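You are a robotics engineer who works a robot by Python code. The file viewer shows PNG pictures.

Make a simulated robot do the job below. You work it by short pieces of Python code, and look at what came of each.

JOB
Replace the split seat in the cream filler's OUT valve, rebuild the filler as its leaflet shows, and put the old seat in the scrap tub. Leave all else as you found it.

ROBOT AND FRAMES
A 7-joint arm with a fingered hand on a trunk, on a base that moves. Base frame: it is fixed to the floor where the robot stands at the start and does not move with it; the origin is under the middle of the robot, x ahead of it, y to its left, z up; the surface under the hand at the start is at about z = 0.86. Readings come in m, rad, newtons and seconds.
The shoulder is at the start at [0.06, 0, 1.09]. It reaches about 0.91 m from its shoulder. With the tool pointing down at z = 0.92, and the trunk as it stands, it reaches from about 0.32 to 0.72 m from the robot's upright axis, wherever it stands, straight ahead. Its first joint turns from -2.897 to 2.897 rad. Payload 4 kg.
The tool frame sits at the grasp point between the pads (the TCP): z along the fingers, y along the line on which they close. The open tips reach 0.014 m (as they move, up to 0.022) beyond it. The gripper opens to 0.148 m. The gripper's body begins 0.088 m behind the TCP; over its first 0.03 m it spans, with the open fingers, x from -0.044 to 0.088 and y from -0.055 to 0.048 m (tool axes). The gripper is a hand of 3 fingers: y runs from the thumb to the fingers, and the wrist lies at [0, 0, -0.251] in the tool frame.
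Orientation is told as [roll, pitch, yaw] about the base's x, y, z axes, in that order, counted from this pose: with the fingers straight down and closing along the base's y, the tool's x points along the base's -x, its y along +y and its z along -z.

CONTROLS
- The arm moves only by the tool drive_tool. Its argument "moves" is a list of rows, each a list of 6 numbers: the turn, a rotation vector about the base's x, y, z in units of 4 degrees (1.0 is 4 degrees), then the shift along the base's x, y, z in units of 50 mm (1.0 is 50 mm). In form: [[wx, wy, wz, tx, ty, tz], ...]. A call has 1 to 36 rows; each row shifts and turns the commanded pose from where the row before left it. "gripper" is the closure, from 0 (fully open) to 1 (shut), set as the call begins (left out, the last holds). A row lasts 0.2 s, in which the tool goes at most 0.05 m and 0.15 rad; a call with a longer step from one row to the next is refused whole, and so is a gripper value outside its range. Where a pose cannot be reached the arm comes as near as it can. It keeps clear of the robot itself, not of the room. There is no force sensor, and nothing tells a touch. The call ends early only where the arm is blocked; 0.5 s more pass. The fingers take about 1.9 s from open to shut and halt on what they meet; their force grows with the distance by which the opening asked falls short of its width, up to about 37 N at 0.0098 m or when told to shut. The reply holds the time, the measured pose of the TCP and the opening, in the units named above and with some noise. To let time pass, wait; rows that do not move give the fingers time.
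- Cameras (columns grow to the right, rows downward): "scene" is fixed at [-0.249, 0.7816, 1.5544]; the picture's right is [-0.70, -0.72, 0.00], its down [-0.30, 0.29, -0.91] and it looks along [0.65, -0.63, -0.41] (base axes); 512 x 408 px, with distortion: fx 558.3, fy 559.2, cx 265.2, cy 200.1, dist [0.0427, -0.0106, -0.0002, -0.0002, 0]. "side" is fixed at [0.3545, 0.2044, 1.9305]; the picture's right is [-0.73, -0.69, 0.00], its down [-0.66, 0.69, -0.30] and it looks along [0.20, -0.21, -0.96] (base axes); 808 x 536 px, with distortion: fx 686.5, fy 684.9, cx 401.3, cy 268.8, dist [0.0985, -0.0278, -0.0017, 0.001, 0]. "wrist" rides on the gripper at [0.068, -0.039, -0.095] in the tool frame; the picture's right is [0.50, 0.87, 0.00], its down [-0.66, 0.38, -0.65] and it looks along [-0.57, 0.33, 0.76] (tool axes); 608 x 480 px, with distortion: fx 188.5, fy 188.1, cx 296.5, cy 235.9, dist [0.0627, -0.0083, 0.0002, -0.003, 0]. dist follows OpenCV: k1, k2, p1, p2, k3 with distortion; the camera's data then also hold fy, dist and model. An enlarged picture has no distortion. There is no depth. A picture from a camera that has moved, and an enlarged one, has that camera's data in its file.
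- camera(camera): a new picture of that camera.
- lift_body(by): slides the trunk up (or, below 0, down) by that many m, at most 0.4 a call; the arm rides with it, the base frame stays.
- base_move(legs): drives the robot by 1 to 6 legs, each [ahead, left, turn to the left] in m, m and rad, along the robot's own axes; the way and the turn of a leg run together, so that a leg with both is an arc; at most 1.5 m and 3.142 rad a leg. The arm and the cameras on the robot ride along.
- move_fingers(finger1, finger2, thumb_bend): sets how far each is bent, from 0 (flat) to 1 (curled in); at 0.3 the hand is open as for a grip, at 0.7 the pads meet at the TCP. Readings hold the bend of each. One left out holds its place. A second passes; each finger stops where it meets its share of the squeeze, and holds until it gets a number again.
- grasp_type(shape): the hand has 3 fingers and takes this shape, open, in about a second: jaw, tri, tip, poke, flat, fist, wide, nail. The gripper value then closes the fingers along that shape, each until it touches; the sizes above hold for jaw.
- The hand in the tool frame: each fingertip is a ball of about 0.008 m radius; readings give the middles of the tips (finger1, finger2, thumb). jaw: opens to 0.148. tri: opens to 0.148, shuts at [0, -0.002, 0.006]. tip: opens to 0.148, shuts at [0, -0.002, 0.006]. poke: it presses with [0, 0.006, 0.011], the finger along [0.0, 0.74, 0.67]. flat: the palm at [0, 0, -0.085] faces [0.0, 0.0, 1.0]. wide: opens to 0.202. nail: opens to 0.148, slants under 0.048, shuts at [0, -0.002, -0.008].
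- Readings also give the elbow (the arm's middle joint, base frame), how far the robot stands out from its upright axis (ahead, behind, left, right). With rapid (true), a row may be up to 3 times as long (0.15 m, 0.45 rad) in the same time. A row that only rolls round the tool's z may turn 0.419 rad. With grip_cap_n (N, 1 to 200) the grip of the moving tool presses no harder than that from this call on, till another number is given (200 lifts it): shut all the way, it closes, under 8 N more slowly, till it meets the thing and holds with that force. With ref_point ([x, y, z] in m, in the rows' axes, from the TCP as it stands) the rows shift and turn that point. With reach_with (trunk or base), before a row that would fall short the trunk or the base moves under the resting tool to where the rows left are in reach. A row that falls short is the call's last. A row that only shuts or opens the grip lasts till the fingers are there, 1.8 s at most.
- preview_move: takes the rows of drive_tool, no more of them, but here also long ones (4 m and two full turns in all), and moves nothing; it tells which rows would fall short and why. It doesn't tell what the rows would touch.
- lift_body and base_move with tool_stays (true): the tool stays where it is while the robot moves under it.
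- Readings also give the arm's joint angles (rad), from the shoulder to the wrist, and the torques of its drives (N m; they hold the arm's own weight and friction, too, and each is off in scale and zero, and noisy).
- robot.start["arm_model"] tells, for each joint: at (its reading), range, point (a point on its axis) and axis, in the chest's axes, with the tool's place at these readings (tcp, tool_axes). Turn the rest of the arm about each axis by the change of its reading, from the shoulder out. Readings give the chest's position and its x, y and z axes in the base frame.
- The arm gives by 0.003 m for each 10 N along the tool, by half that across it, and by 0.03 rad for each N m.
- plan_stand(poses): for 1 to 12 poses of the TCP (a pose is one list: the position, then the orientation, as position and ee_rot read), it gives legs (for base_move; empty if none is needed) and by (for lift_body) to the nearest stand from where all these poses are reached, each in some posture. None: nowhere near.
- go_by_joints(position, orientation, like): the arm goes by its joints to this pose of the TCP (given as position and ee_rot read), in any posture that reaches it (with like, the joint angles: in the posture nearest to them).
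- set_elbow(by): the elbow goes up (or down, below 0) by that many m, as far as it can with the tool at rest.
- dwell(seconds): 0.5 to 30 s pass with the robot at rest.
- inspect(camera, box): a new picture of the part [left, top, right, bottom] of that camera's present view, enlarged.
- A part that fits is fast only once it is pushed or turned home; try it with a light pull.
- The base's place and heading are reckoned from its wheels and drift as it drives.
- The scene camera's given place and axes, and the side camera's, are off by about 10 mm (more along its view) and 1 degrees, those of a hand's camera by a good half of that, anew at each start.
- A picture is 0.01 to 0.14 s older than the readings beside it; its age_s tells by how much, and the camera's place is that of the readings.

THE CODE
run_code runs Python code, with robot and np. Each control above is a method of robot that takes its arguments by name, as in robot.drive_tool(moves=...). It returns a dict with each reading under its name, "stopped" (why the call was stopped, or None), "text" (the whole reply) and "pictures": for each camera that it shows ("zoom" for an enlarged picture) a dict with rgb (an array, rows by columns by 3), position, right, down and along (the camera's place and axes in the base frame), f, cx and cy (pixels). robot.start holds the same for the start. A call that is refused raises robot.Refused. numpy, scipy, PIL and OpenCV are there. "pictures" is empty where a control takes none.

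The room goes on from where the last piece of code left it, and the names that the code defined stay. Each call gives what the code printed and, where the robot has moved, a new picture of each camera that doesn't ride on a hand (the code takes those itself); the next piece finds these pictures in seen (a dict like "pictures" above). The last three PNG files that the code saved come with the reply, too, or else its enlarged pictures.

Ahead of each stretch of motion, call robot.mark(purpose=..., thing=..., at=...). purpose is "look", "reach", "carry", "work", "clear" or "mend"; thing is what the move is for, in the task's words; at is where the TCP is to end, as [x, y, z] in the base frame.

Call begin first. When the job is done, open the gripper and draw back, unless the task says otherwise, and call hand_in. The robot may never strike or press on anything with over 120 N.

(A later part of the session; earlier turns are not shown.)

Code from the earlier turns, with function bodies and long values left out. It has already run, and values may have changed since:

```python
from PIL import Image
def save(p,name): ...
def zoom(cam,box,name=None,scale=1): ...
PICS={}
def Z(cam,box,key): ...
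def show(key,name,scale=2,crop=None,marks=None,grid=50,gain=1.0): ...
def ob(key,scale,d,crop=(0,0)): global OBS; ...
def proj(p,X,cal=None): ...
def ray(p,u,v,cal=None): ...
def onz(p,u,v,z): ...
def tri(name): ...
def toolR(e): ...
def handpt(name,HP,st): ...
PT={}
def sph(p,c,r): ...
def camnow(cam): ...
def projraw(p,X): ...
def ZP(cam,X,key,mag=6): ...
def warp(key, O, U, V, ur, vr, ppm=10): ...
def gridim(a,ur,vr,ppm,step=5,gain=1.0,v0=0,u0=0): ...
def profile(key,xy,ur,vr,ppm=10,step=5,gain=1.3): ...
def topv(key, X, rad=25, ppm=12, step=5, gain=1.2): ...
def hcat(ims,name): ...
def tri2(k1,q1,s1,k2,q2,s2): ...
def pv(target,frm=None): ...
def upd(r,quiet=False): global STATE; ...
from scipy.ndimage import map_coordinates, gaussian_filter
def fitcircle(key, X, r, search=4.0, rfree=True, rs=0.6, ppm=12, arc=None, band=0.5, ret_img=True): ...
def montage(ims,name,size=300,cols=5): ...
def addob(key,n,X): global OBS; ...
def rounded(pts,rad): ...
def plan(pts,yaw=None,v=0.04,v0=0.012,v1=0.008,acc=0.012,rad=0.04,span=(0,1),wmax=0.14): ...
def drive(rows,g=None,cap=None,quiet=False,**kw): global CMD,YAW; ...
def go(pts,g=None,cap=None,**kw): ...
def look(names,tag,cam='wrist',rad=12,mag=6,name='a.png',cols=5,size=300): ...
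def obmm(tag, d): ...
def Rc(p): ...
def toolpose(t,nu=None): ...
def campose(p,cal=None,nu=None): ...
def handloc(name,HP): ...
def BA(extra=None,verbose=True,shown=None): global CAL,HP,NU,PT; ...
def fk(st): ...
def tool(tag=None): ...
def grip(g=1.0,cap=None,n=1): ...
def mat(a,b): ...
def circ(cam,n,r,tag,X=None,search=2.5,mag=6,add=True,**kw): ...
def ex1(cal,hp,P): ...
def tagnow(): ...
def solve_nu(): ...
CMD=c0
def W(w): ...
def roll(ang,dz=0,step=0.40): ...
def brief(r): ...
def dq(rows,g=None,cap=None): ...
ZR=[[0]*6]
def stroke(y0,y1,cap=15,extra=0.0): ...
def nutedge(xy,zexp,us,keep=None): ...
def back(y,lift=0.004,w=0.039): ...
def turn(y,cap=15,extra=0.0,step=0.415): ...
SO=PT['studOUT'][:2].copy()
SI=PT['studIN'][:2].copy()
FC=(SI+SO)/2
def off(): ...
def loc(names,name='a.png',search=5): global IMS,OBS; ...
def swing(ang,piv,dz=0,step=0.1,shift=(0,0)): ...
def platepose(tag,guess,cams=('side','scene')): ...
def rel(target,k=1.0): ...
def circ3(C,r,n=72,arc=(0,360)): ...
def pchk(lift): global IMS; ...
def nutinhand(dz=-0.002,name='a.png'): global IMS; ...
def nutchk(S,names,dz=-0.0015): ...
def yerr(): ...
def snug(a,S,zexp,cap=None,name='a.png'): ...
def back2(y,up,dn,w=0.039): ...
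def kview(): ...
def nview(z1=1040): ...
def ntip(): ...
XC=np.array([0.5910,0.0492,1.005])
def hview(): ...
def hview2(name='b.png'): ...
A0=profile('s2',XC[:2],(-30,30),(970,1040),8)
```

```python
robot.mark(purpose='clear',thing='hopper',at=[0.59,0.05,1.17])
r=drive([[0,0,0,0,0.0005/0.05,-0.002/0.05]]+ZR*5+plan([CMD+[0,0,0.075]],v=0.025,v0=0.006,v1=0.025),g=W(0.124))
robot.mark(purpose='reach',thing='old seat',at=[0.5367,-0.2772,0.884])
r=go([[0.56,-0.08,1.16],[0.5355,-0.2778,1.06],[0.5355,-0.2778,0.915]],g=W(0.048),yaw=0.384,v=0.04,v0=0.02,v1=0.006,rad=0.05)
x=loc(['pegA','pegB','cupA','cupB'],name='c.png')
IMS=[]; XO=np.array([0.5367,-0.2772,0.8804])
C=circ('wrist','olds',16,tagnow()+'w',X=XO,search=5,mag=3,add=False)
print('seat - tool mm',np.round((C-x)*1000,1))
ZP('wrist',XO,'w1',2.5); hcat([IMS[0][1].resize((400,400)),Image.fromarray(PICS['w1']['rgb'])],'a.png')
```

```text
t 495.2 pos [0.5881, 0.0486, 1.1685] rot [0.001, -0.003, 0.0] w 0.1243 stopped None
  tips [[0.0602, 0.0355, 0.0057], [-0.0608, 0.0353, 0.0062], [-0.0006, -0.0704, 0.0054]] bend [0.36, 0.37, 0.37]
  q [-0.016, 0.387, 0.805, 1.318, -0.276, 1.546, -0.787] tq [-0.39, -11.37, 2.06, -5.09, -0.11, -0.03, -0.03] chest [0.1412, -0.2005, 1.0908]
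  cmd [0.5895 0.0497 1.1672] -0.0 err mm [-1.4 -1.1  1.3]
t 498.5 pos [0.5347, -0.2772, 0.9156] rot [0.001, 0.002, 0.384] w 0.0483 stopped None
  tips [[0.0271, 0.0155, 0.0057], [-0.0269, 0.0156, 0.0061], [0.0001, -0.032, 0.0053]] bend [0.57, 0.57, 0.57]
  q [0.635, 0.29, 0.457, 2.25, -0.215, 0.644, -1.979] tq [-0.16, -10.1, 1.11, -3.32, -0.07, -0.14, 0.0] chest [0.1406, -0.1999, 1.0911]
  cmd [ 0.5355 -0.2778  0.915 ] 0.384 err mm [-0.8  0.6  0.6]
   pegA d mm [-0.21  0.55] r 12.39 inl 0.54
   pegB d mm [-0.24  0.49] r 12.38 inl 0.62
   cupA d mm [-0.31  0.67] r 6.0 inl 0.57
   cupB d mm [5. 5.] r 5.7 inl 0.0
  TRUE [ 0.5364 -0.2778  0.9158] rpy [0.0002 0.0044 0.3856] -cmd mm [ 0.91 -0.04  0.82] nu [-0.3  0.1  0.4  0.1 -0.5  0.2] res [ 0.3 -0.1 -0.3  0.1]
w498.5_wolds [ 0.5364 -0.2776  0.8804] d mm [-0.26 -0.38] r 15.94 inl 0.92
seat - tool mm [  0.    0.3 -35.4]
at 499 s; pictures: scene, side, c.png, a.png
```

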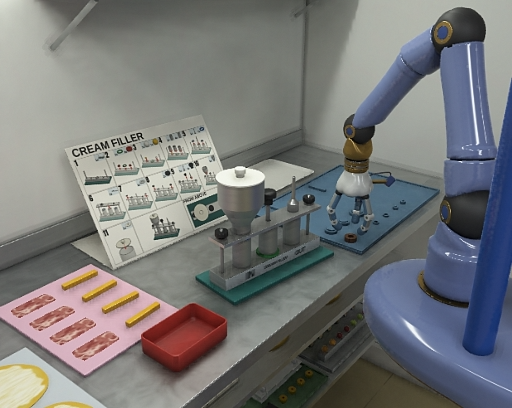

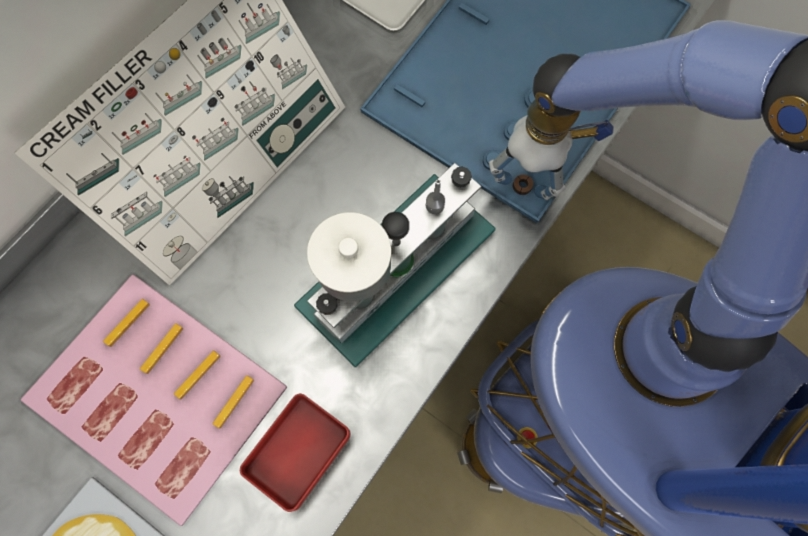

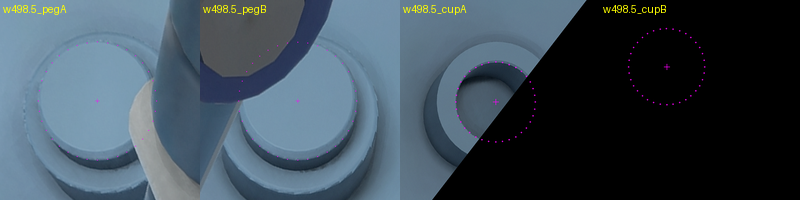

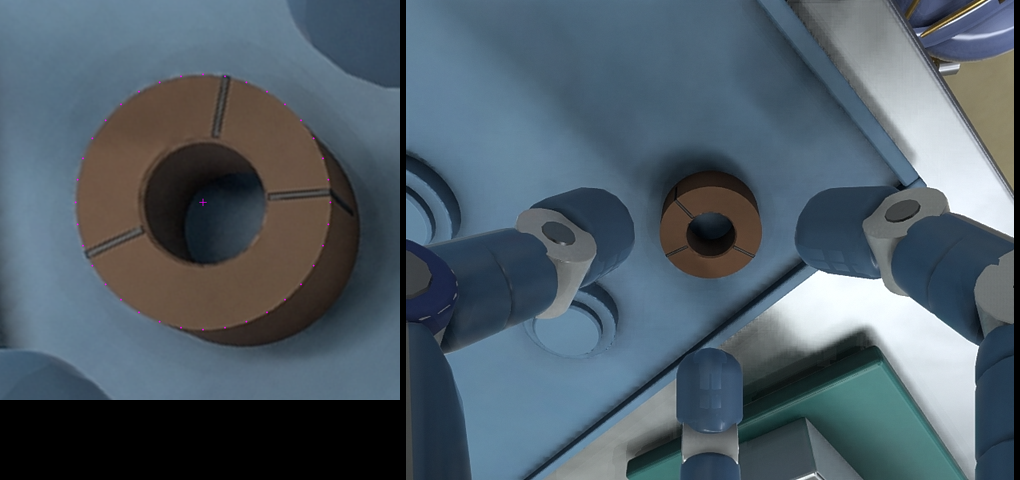

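```python
r=go([[0.5355,-0.2776,0.883]],v=0.012,v0=0.006,v1=0.003,acc=0.004)
r=grip(1.0,20,n=3)
tool()
Z('side',[220,380,370,525],'tub'); Z('scene',[130,290,240,385],'tubs')
show('tub','a.png',1.4); show('tubs','b.png',1.8)
```

```text
t 499.9 pos [0.5351, -0.276, 0.8828] rot [0.001, 0.002, 0.384] w 0.0483 stopped None
  tips [[0.0271, 0.0155, 0.0057], [-0.0269, 0.0156, 0.0061], [0.0001, -0.032, 0.0053]] bend [0.57, 0.57, 0.57]
  q [0.59, 0.372, 0.414, 2.269, -0.286, 0.548, -1.913] tq [0.46, -11.08, 1.24, -2.87, -0.03, -0.01, -0.09] chest [0.1407, -0.1999, 1.0912]
  cmd [ 0.5355 -0.2776  0.883 ] 0.384 err mm [-0.4  1.6 -0.2]
t 501.7 pos [0.5352, -0.2761, 0.8829] rot [0.0, 0.002, 0.384] w 0.0287 stopped None
  tips [[0.0168, 0.0102, 0.0053], [-0.0173, 0.0101, 0.0051], [0.0004, -0.0209, 0.0045]] bend [0.64, 0.64, 0.62]
  q [0.59, 0.37, 0.414, 2.271, -0.286, 0.548, -1.913] tq [0.2, -11.03, 1.22, -3.29, -0.08, -0.06, -0.04] chest [0.1407, -0.1999, 1.0911]
  cmd [ 0.5355 -0.2776  0.883 ] 0.384 err mm [-0.3  1.5 -0.1]
  tool(cam) [ 0.5363 -0.2768  0.8836] rpy [-0.002   0.0032  0.387 ] -cmd mm [0.8 0.8 0.6] tips mid [-0.  -0.2  5. ] radii [19.7 20.  20.9]
at 502 s; pictures: scene, side, a.png, b.png
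```

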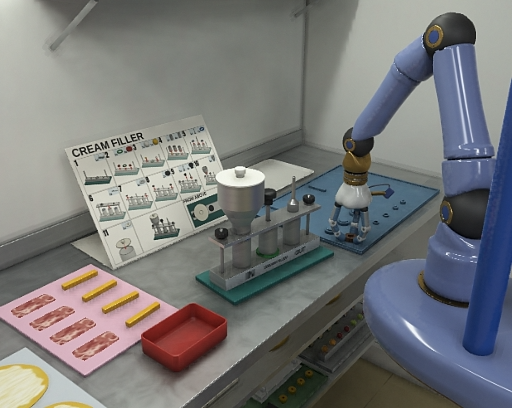

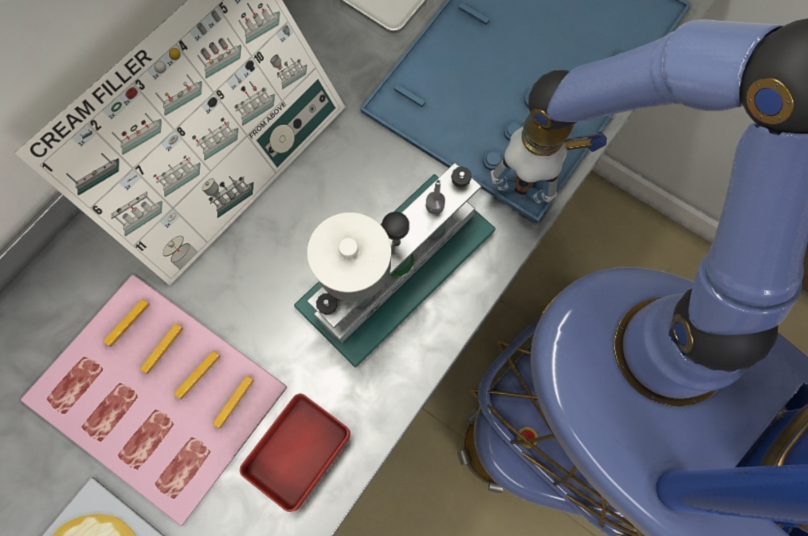

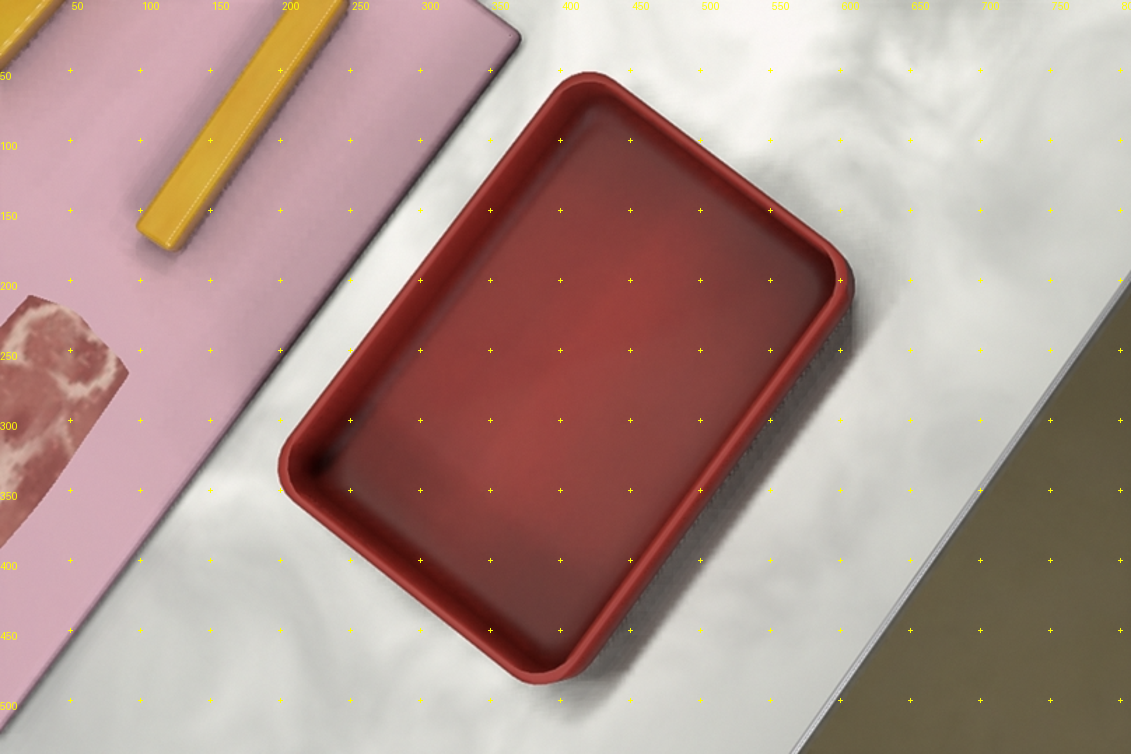

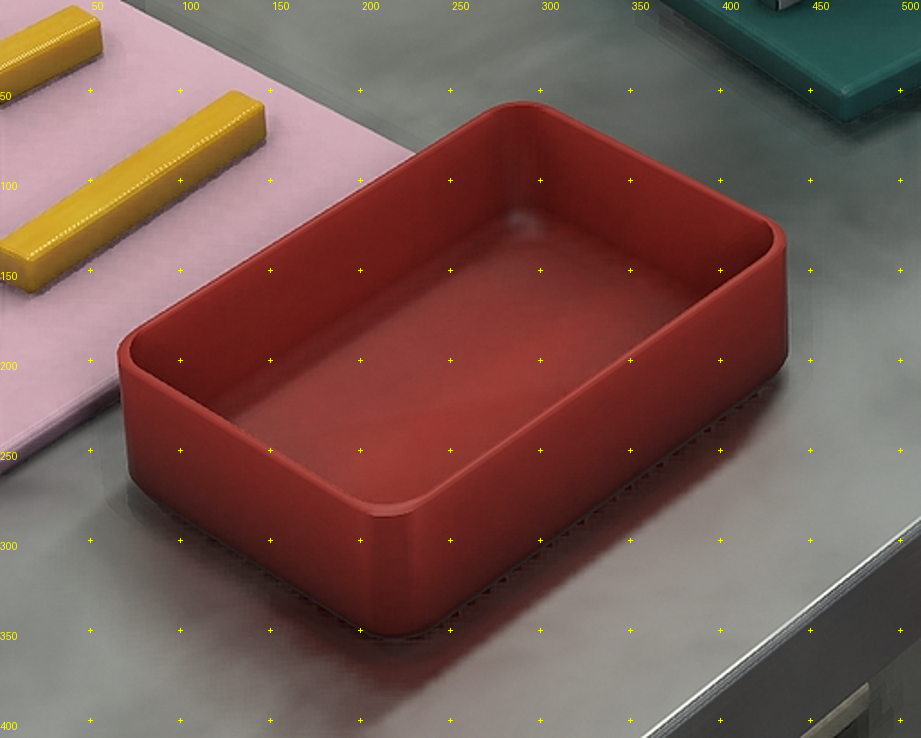

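```python
cs=[]
for a,b in(((587,76),(521,104)),((844,277),(780,238)),((541,679),(388,510)),((284,472),(124,350))):
    X,m=tri2('tub',a,1.4,'tubs',b,1.8); cs.append(X); print(X,round(m*1000,1))
cs=np.array(cs); TC=cs.mean(0); e=(cs[0]-cs[1]+cs[3]-cs[2])/2; l=(cs[3]-cs[0]+cs[2]-cs[1])/2
ang=np.arctan2(e[1],e[0]); print(TC,np.linalg.norm(e),np.linalg.norm(l),np.degrees(ang))
e1=np.array([np.cos(ang),np.sin(ang),0])
for q in ((440,255),(700,485)): print('side rim',round(float((onz('tub',q[0]/1.4,q[1]/1.4,TC[2])-TC)@e1)*1000,1))
print('floor',onz('tubs',392/1.8,636/1.8,0.863), cs[2])
TT=TC+0.008*e1
rows=plan([[0.5355,-0.2776,0.94],[0.485,-0.19,0.975],[0.455,0.05,0.975],[TT[0]-0.001,TT[1],0.975],[TT[0]-0.001,TT[1],0.925]],yaw=ang+np.radians(30),v=0.04,v0=0.008,v1=0.006,rad=0.04)
print(len(rows),robot.preview_move(moves=rows)['text'])
```

```text
[0.549  0.2164 0.8996] 0.1
[0.4581 0.2055 0.901 ] 0.3
[0.4419 0.3347 0.9001] 0.4
[0.5309 0.3467 0.9003] 0.1
[0.495  0.2758 0.9002] 0.09070312867032745 0.13089605245219407 7.24307026427229
side rim 47.5
side rim -48.0
floor [0.4435 0.3345 0.863 ] [0.4419 0.3347 0.9001]
20 every row is in reach
fingertips at the last pose, as now bent (base frame): [[0.481, 0.275, 0.921], [0.508, 0.296, 0.921], [0.513, 0.261, 0.921]]
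at 502 s; pictures: scene, side
```

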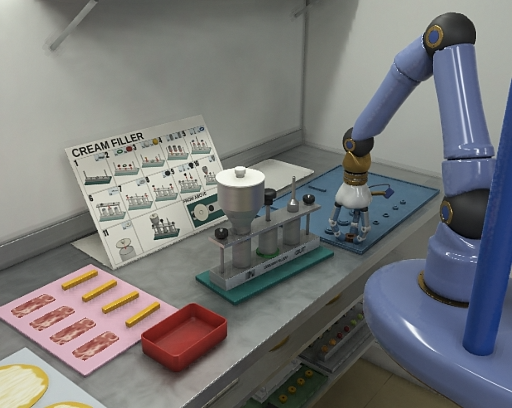

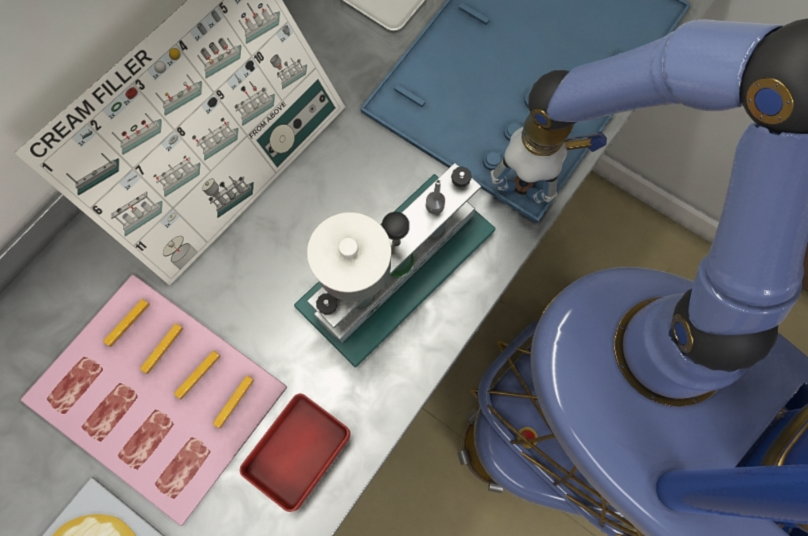

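```python
robot.mark(purpose='carry',thing='old seat',at=[float(TT[0]),float(TT[1]),0.884])
r=drive(rows)
R,x=tool()
rim=np.vstack([np.linspace(cs[i],cs[(i+1)%4],25) for i in range(4)])
ZP('wrist',[*TC[:2],0.89],'w1',1.6); show('w1','a.png',1.5,marks=[proj('w1',rim)])
ZP('scene',[*TC[:2],0.92],'s1',4); show('s1','b.png',1.8)
print('tool - tub centre along short axis mm',round(float((x-TC)@e1)*1000,1))
```

```text
t 506.1 pos [0.5022, 0.279, 0.9253] rot [-0.002, 0.001, 0.648] w 0.0288 stopped None
  tips [[0.0167, 0.0095, 0.0056], [-0.0173, 0.0101, 0.0051], [0.0004, -0.0209, 0.0045]] bend [0.64, 0.64, 0.62]
  q [-0.611, 0.902, 0.719, 1.29, -0.6, 1.166, -0.848] tq [0.47, -18.43, 3.94, -4.43, -0.07, -0.09, 0.0] chest [0.1407, -0.1997, 1.0908]
  cmd [0.5019 0.2768 0.925 ] 0.65 err mm [0.3 2.2 0.3]
  tool(cam) [0.5029 0.278  0.9266] rpy [-0.0038  0.0027  0.649 ] -cmd mm [1.  1.2 1.6] tips mid [-0.1 -0.4  5.1] radii [19.2 20.  20.9]
tool - tub centre along short axis mm 8.2
at 506 s; pictures: scene, side, a.png, b.png
```

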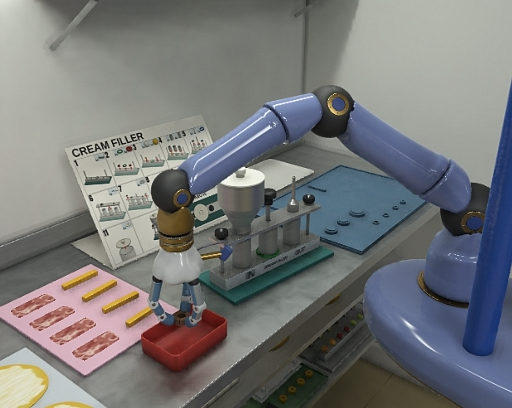

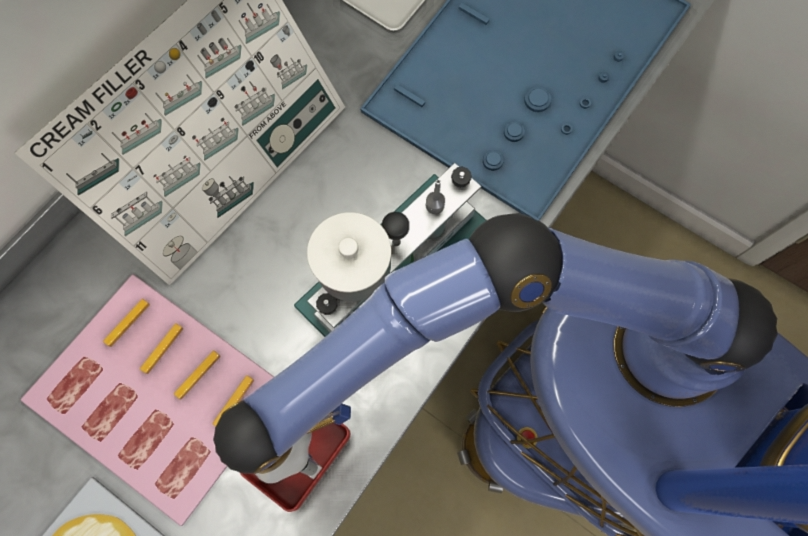

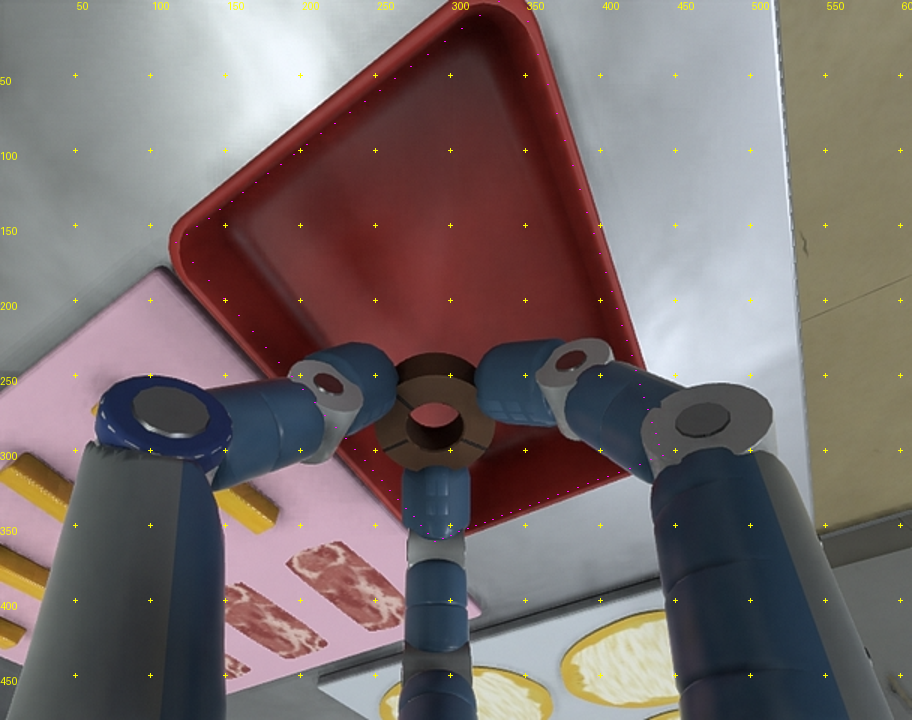

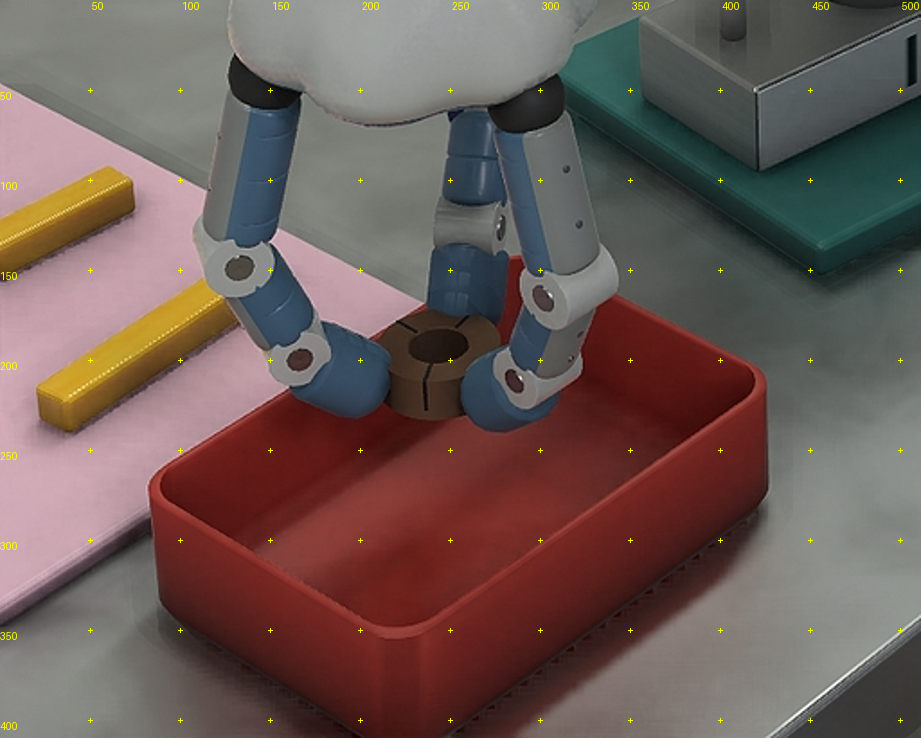

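```python
r=go([[CMD[0],CMD[1],0.8915]],v=0.012,v0=0.006,v1=0.003,acc=0.004)
ZP('scene',[*TC[:2],0.90],'s0',4)
robot.mark(purpose='clear',thing='old seat',at=[0.47,0.20,1.10])
r=grip(W(0.037),n=3)
ZP('wrist',[*TC[:2],0.875],'w1',2); ZP('scene',[*TC[:2],0.90],'s1',4)
hcat([Image.fromarray(PICS[k]['rgb']) for k in('s0','s1','w1')],'a.png')
```

```text
t 507.5 pos [0.5012, 0.2781, 0.8932] rot [-0.002, 0.001, 0.648] w 0.0288 stopped None
  tips [[0.0167, 0.0095, 0.0056], [-0.0173, 0.0101, 0.0051], [0.0004, -0.0209, 0.0045]] bend [0.64, 0.64, 0.62]
  q [-0.62, 0.946, 0.693, 1.314, -0.625, 1.098, -0.833] tq [-0.16, -18.24, 4.02, -4.1, -0.08, -0.08, -0.05] chest [0.1407, -0.1997, 1.0908]
  cmd [0.5019 0.2768 0.8915] 0.65 err mm [-0.7  1.3  1.7]
t 509.0 pos [0.5011, 0.2781, 0.8935] rot [-0.002, 0.001, 0.648] w 0.0367 stopped None
  tips [[0.0226, 0.0132, 0.0057], [-0.0224, 0.0135, 0.0054], [0.0001, -0.0252, 0.0059]] bend [0.61, 0.6, 0.6]
  q [-0.62, 0.946, 0.693, 1.316, -0.623, 1.1, -0.833] tq [0.06, -18.12, 4.0, -4.08, -0.07, 0.0, -0.02] chest [0.1407, -0.1997, 1.0908]
  cmd [0.5019 0.2768 0.8915] 0.65 err mm [-0.8  1.3  2. ]
at 509 s; pictures: scene, side, a.png
```

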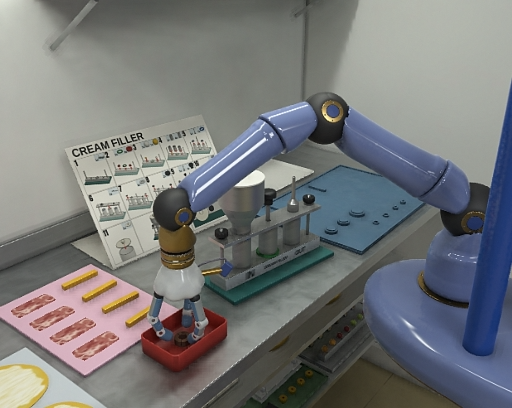

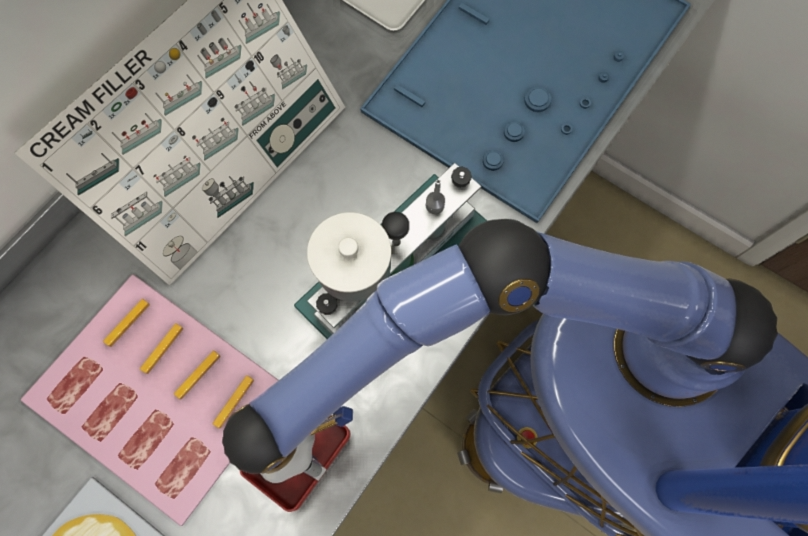

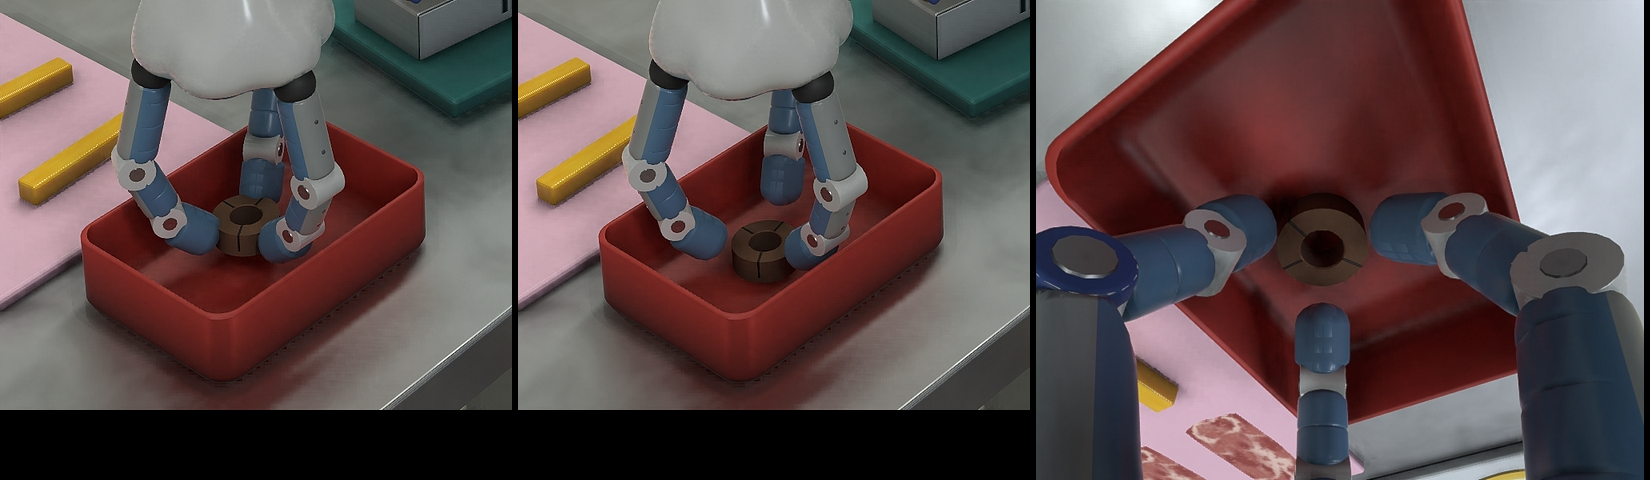

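```python
r=go([[CMD[0],CMD[1],0.945]],v=0.025,v0=0.008,v1=0.025)
r=go([[CMD[0],CMD[1],0.99],[0.38,0.20,1.12]],g=0.0,v=0.035,v0=0.025,v1=0.008,rad=0.04)
s0=robot.start['pictures']; sc=robot.camera(camera='scene')['pictures']['scene']; sd=robot.camera(camera='side')['pictures']['side']
hcat([Image.fromarray(s0['side']['rgb']),Image.fromarray(sd['rgb'])],'a.png')
p0=PICS['sc0']
ZP('scene',[*FC,1.0],'fin',2.6)
hcat([profile('sc0',FC,(-150,150),(850,1160),2.6,step=50),profile('fin',FC,(-150,150),(850,1160),2.6,step=50)],'b.png')
hcat([Image.fromarray(s0['scene']['rgb']).resize((768,612)),Image.fromarray(sc['rgb']).resize((768,612))],'c.png')
```

```text
t 510.3 pos [0.5005, 0.2755, 0.9456] rot [-0.002, -0.001, 0.648] w 0.0374 stopped None
  tips [[0.0233, 0.0134, 0.0061], [-0.0224, 0.0135, 0.0054], [0.0001, -0.0252, 0.0059]] bend [0.6, 0.6, 0.6]
  q [-0.607, 0.871, 0.723, 1.279, -0.578, 1.199, -0.862] tq [-0.45, -17.48, 3.98, -4.4, 0.03, 0.01, -0.1] chest [0.1407, -0.1997, 1.0907]
  cmd [0.5019 0.2768 0.945 ] 0.65 err mm [-1.4 -1.3  0.6]
t 512.4 pos [0.3791, 0.1993, 1.1205] rot [-0.003, -0.002, 0.645] w 0.1465 stopped None
  tips [[0.0701, 0.0409, 0.0054], [-0.0708, 0.0408, 0.0051], [-0.0007, -0.0816, 0.0062]] bend [0.3, 0.3, 0.3]
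  q [-0.424, 0.353, 0.951, 1.56, -0.295, 1.379, -0.815] tq [-0.23, -9.66, 2.66, -5.29, 0.0, 0.03, -0.05] chest [0.1406, -0.1998, 1.091]
  cmd [0.38 0.2  1.12] 0.65 err mm [-0.9 -0.7  0.5]
at 512 s; pictures: scene, side, a.png, b.png, c.png
```

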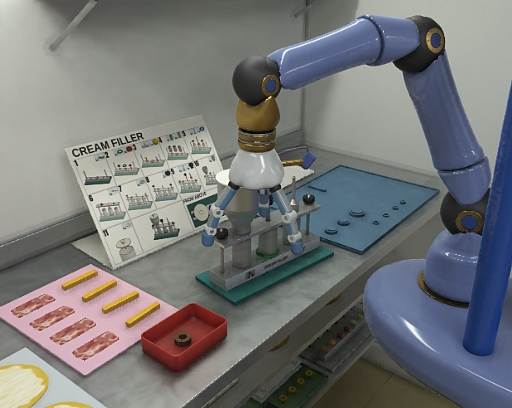

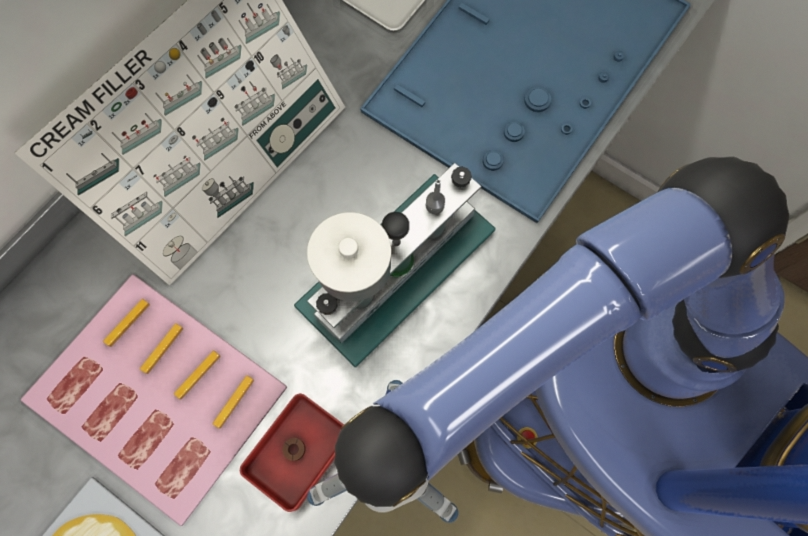

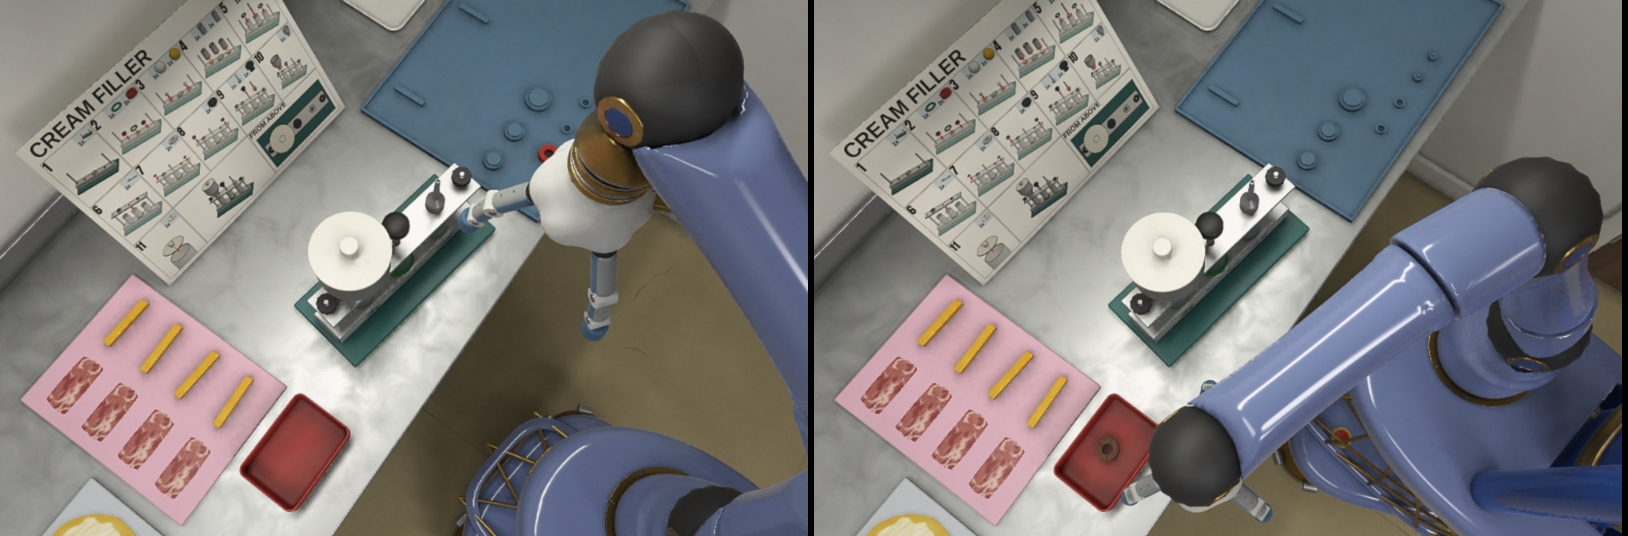

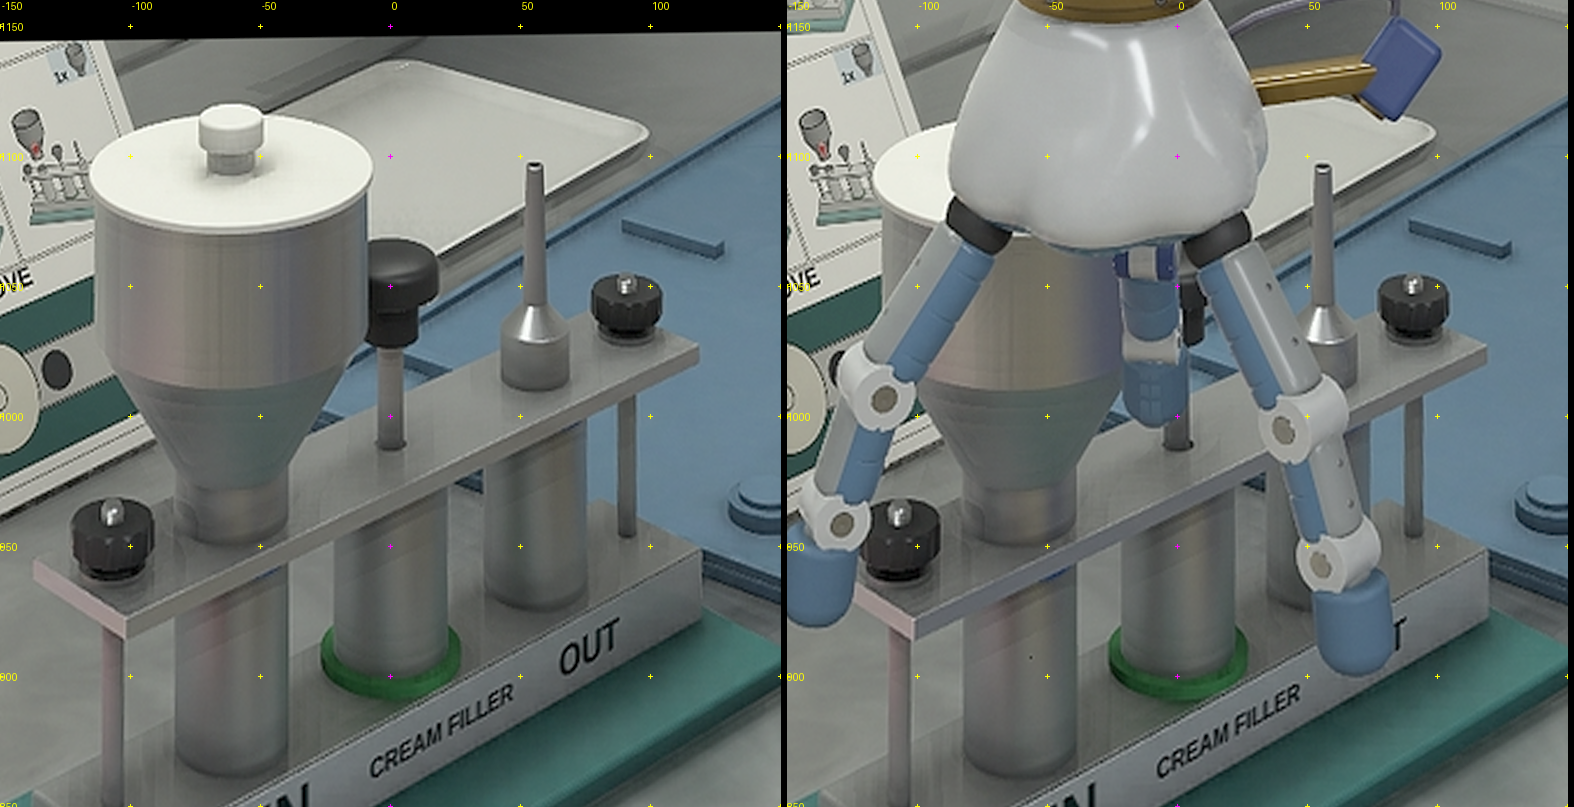

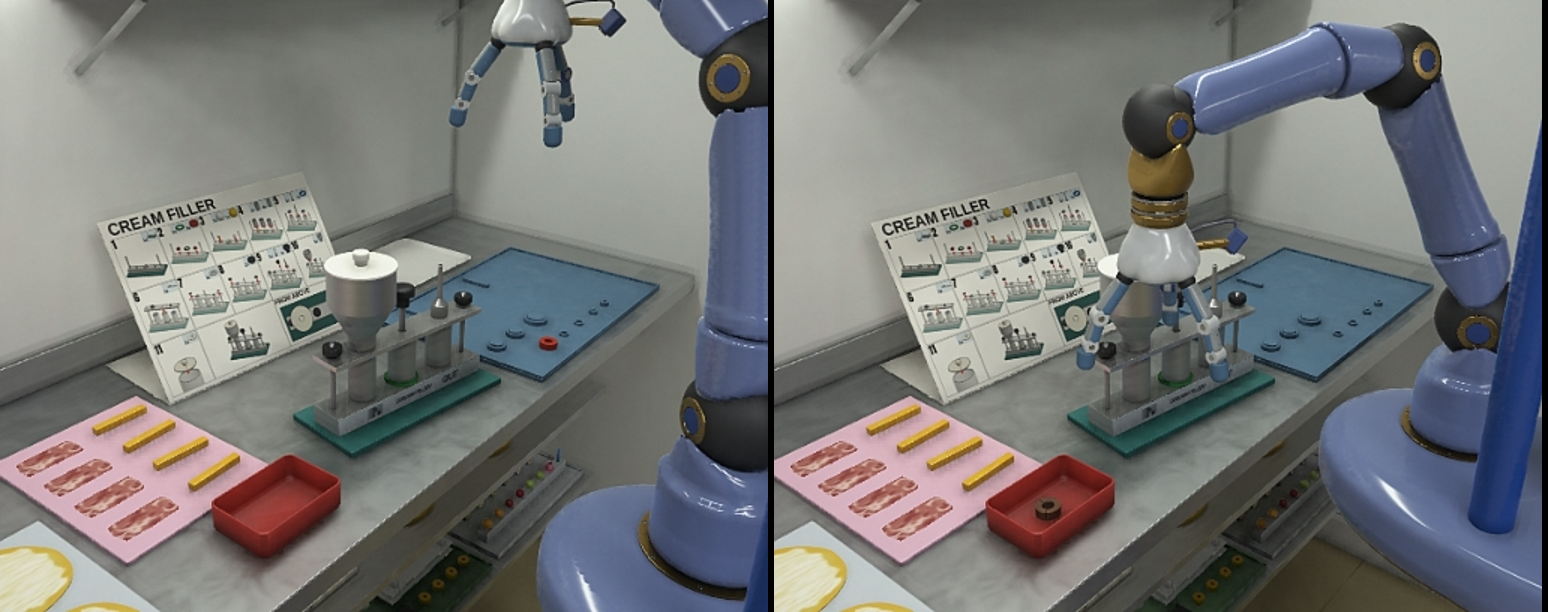

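```python
K=[]
print('OUT nut edge',[round(nutedge(SO[:2],1014,u,K if i==0 else None),2) for i,u in enumerate([(-10,-5),(5,10)])],'(start 1014.25)')
print('IN nut edge',[round(nutedge(SI[:2],1015,u,K if i==0 else None),2) for i,u in enumerate([(-10,-5),(5,10)])],'(start about 1015)')
IMS=[]; C=circ('side','lid',51.7,tagnow()+'f',X=PT['lidtop'],search=5,mag=4,add=False,rs=0.8,ppm=5)
ZP('side',[*FC,1.02],'f1',2.5); ZP('side',[*TC[:2],0.88],'f2',4); ZP('wrist',[*FC,1.03],'f3',3)
hcat(K+[Image.fromarray(PICS['f1']['rgb'])],'a.png')
hcat([Image.fromarray(PICS[k]['rgb']) for k in('f2','f3')],'b.png')
```

```text
OUT nut edge [1014.38, 1014.47] (start 1014.25)
IN nut edge [1015.14, 1015.25] (start about 1015)
w512.4_flid [0.5904 0.0512 1.1171] d mm [-0.08  1.46] r 51.8 inl 0.51
at 512 s; pictures: a.png, b.png
```

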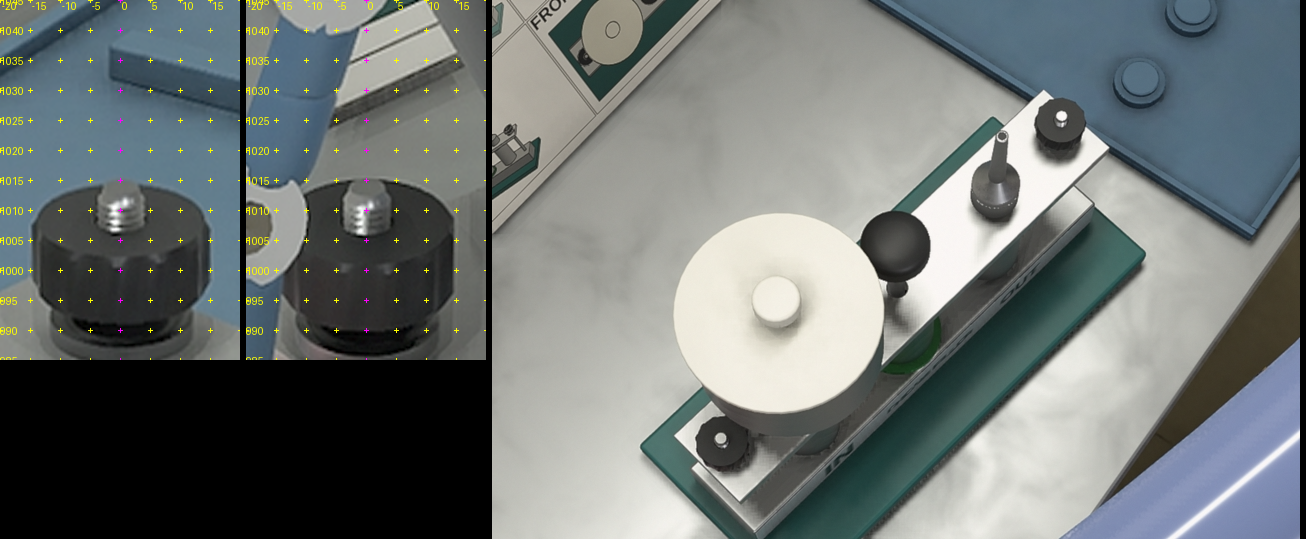

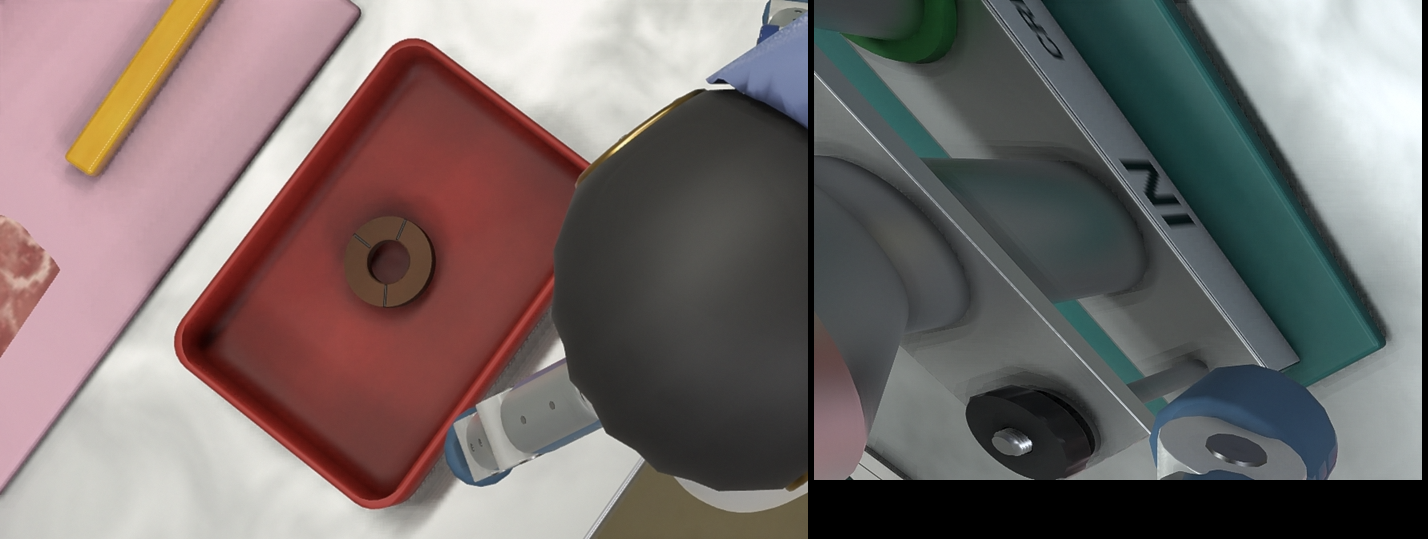

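```python
def edge_of(key,xy,zexp,us):
    R,t=campose(PICS[key]); d=np.array([xy[0]-t[0],xy[1]-t[1],0]); h=np.linalg.norm(d); d/=h; U=np.array([d[1],-d[0],0])
    k=(t[2]-zexp/1000)/h; ppm=20; vr=(zexp-4,zexp+4)
    a=warp(key,[xy[0],xy[1],0],U,[0,0,1],us,vr,ppm).astype(float); a=gaussian_filter(a,(1.5,3,0)); L=a.mean(-1); zs=[]
    for j in range(0,a.shape[1],4):
        g=L[:-2,j]-L[2:,j]; ok=(np.abs(a[:,j,2]-a[:,j,0])<14)&(L[:,j]<85)
        g=g*np.r_[ok[12:],np.ones(10,bool)]; i=g.argmax()+1; u=us[0]+j/ppm
        zs.append(vr[1]-i/ppm+k*(14-np.sqrt(14**2-u*u)))
    return round(float(np.median(zs)),2)
ims=[]
for k,p in PICS.items():
    if p.get('cam')!='scene': continue
    ts=p['state'].get('time_s',0)
    if not(ts<52 or ts>366): continue
    u,v=proj(k,np.array([*SO[:2],1.01])); H,Wd=p['rgb'].shape[:2]
    if 40<u<Wd-40 and 40<v<H-40:
        print(k,ts,round(p['f']),[edge_of(k,SO[:2],1014,us) for us in((-10,-5),(5,10))])
        im=profile(k,SO[:2],(-18,18),(985,1020),8,gain=1.8,step=10); ims.append(('%s %.0f'%(k[:12],ts),im))
montage(ims[:24],'a.png',250,6)
ims=[]
for k,p in PICS.items():
    if p.get('cam')=='wrist' and k.endswith('studOUT') and p['state']['time_s']>366:
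        u,v=proj(k,np.array([*SO[:2],1.008])); H,Wd=p['rgb'].shape[:2]
        if 0<u<Wd and 0<v<H: ims.append((k,topv(k,[*SO[:2],1.008],rad=18,ppm=8,step=50,gain=1.8)))
montage(ims,'b.png',250,6)
```

```text
sc0 0.0 1480 [1014.64, 1014.63]
sc1 0.0 1853 [1014.49, 1014.56]
sc5pegB 2.2 3355 [1014.38, 1014.52]
w367.5_ppscenespig 367.5 3349 [1013.94, 1014.06]
w368.6_ppscenespig 368.6 3349 [1014.09, 1016.31]
w419.9_ppscenespig 419.9 3349 [1014.16, 1014.26]
w428_ppscenespig 428.0 3349 [1014.17, 1014.31]
w429.3_ppscenespig 429.3 3349 [1014.19, 1014.31]
w450.8_scenenzm 450.8 3352 [1014.44, 1014.51]
s3 472.5 3349 [1011.61, 1014.18]
fin 512.4 1454 [1014.62, 1014.59]
at 512 s; pictures: a.png, b.png
```

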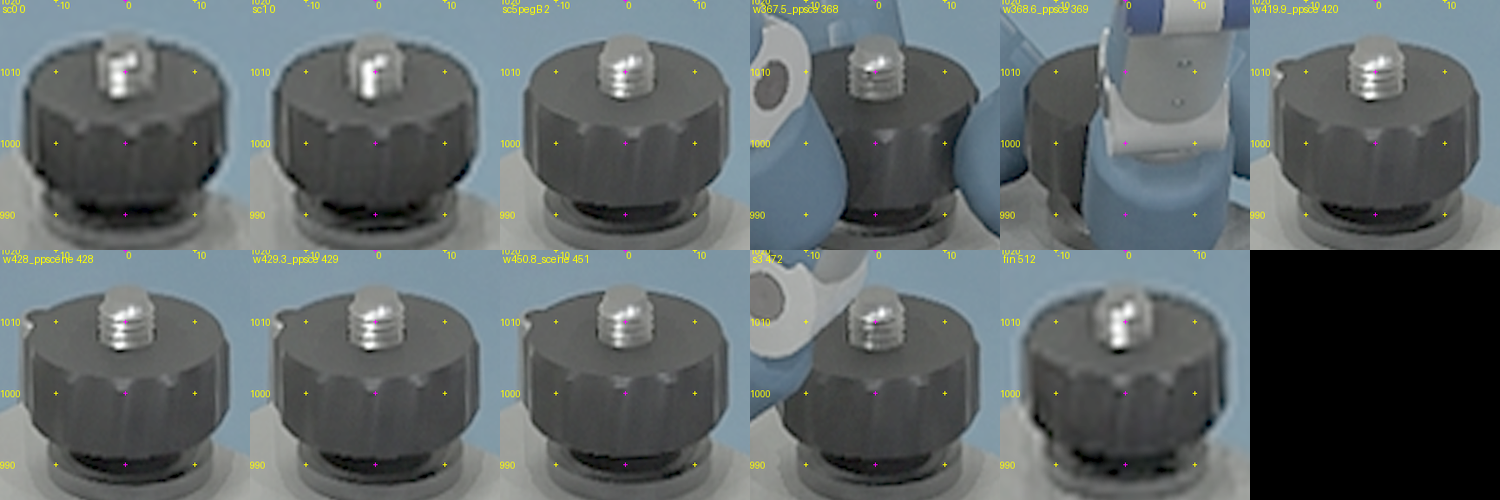

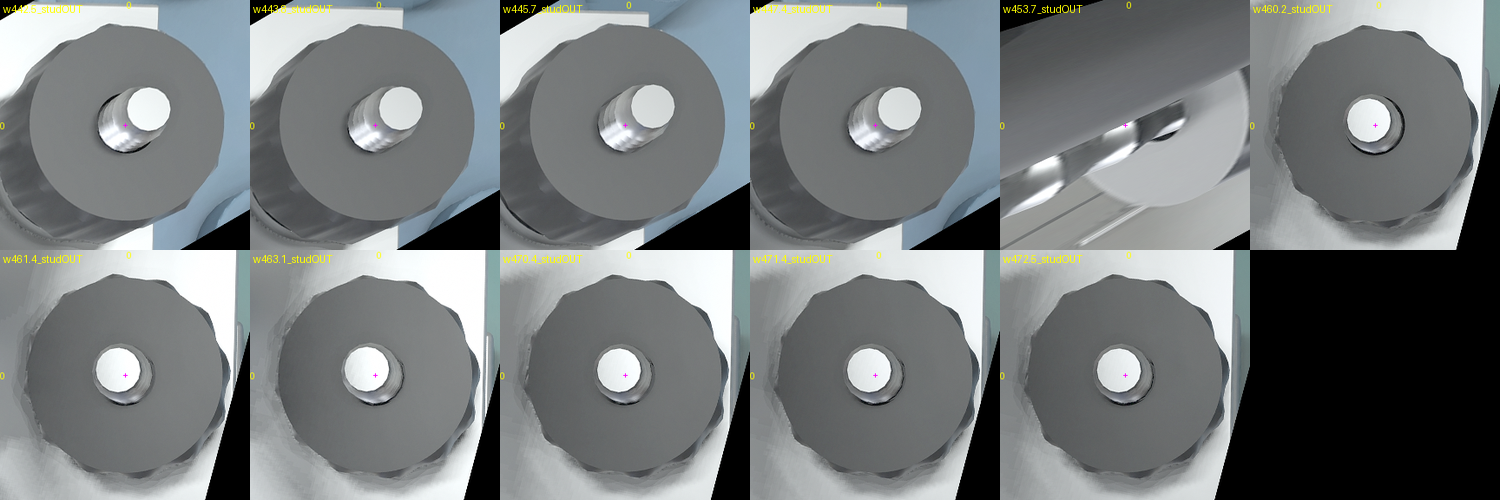

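```python
ZP('scene',PT['spig'],'n1',6); ZP('scene',[0.5881,-0.1105,1.06],'n2',6); ZP('scene',PT['pegB'],'n3',6); ZP('scene',[0.684,-0.2535,0.9555],'n4',6)
ims=[]
for k in('w429.3_ppscenespig','n1','s3','n2','sc5pegB','n3','w450.8_scenenzm','n4'):
    print(k,[edge_of(k,SO[:2],1014,us) for us in((-10,-5),(5,10))])
    ims.append((k,profile(k,SO[:2],(-18,18),(983,1019),10,gain=2.0,step=5)))
montage(ims,'a.png',360,4)
ZP('side',[*SO[:2],1.008],'n5',6); ZP('side',[*SI[:2],1.008],'n6',6)
hcat([topv('n5',[*SO[:2],1.008],rad=20,ppm=10,step=50,gain=1.8),topv('n6',[*SI[:2],1.008],rad=20,ppm=10,step=50,gain=1.8),topv('w472.5_studOUT',[*SO[:2],1.008],rad=20,ppm=10,step=50,gain=1.8)],'b.png')
```

```text
w429.3_ppscenespig [1014.19, 1014.31]
n1 [1014.41, 1014.52]
s3 [1011.61, 1014.18]
n2 [1014.27, 1014.44]
sc5pegB [1014.38, 1014.52]
n3 [1014.49, 1014.56]
w450.8_scenenzm [1014.44, 1014.51]
n4 [1014.46, 1014.51]
at 512 s; pictures: a.png, b.png
```

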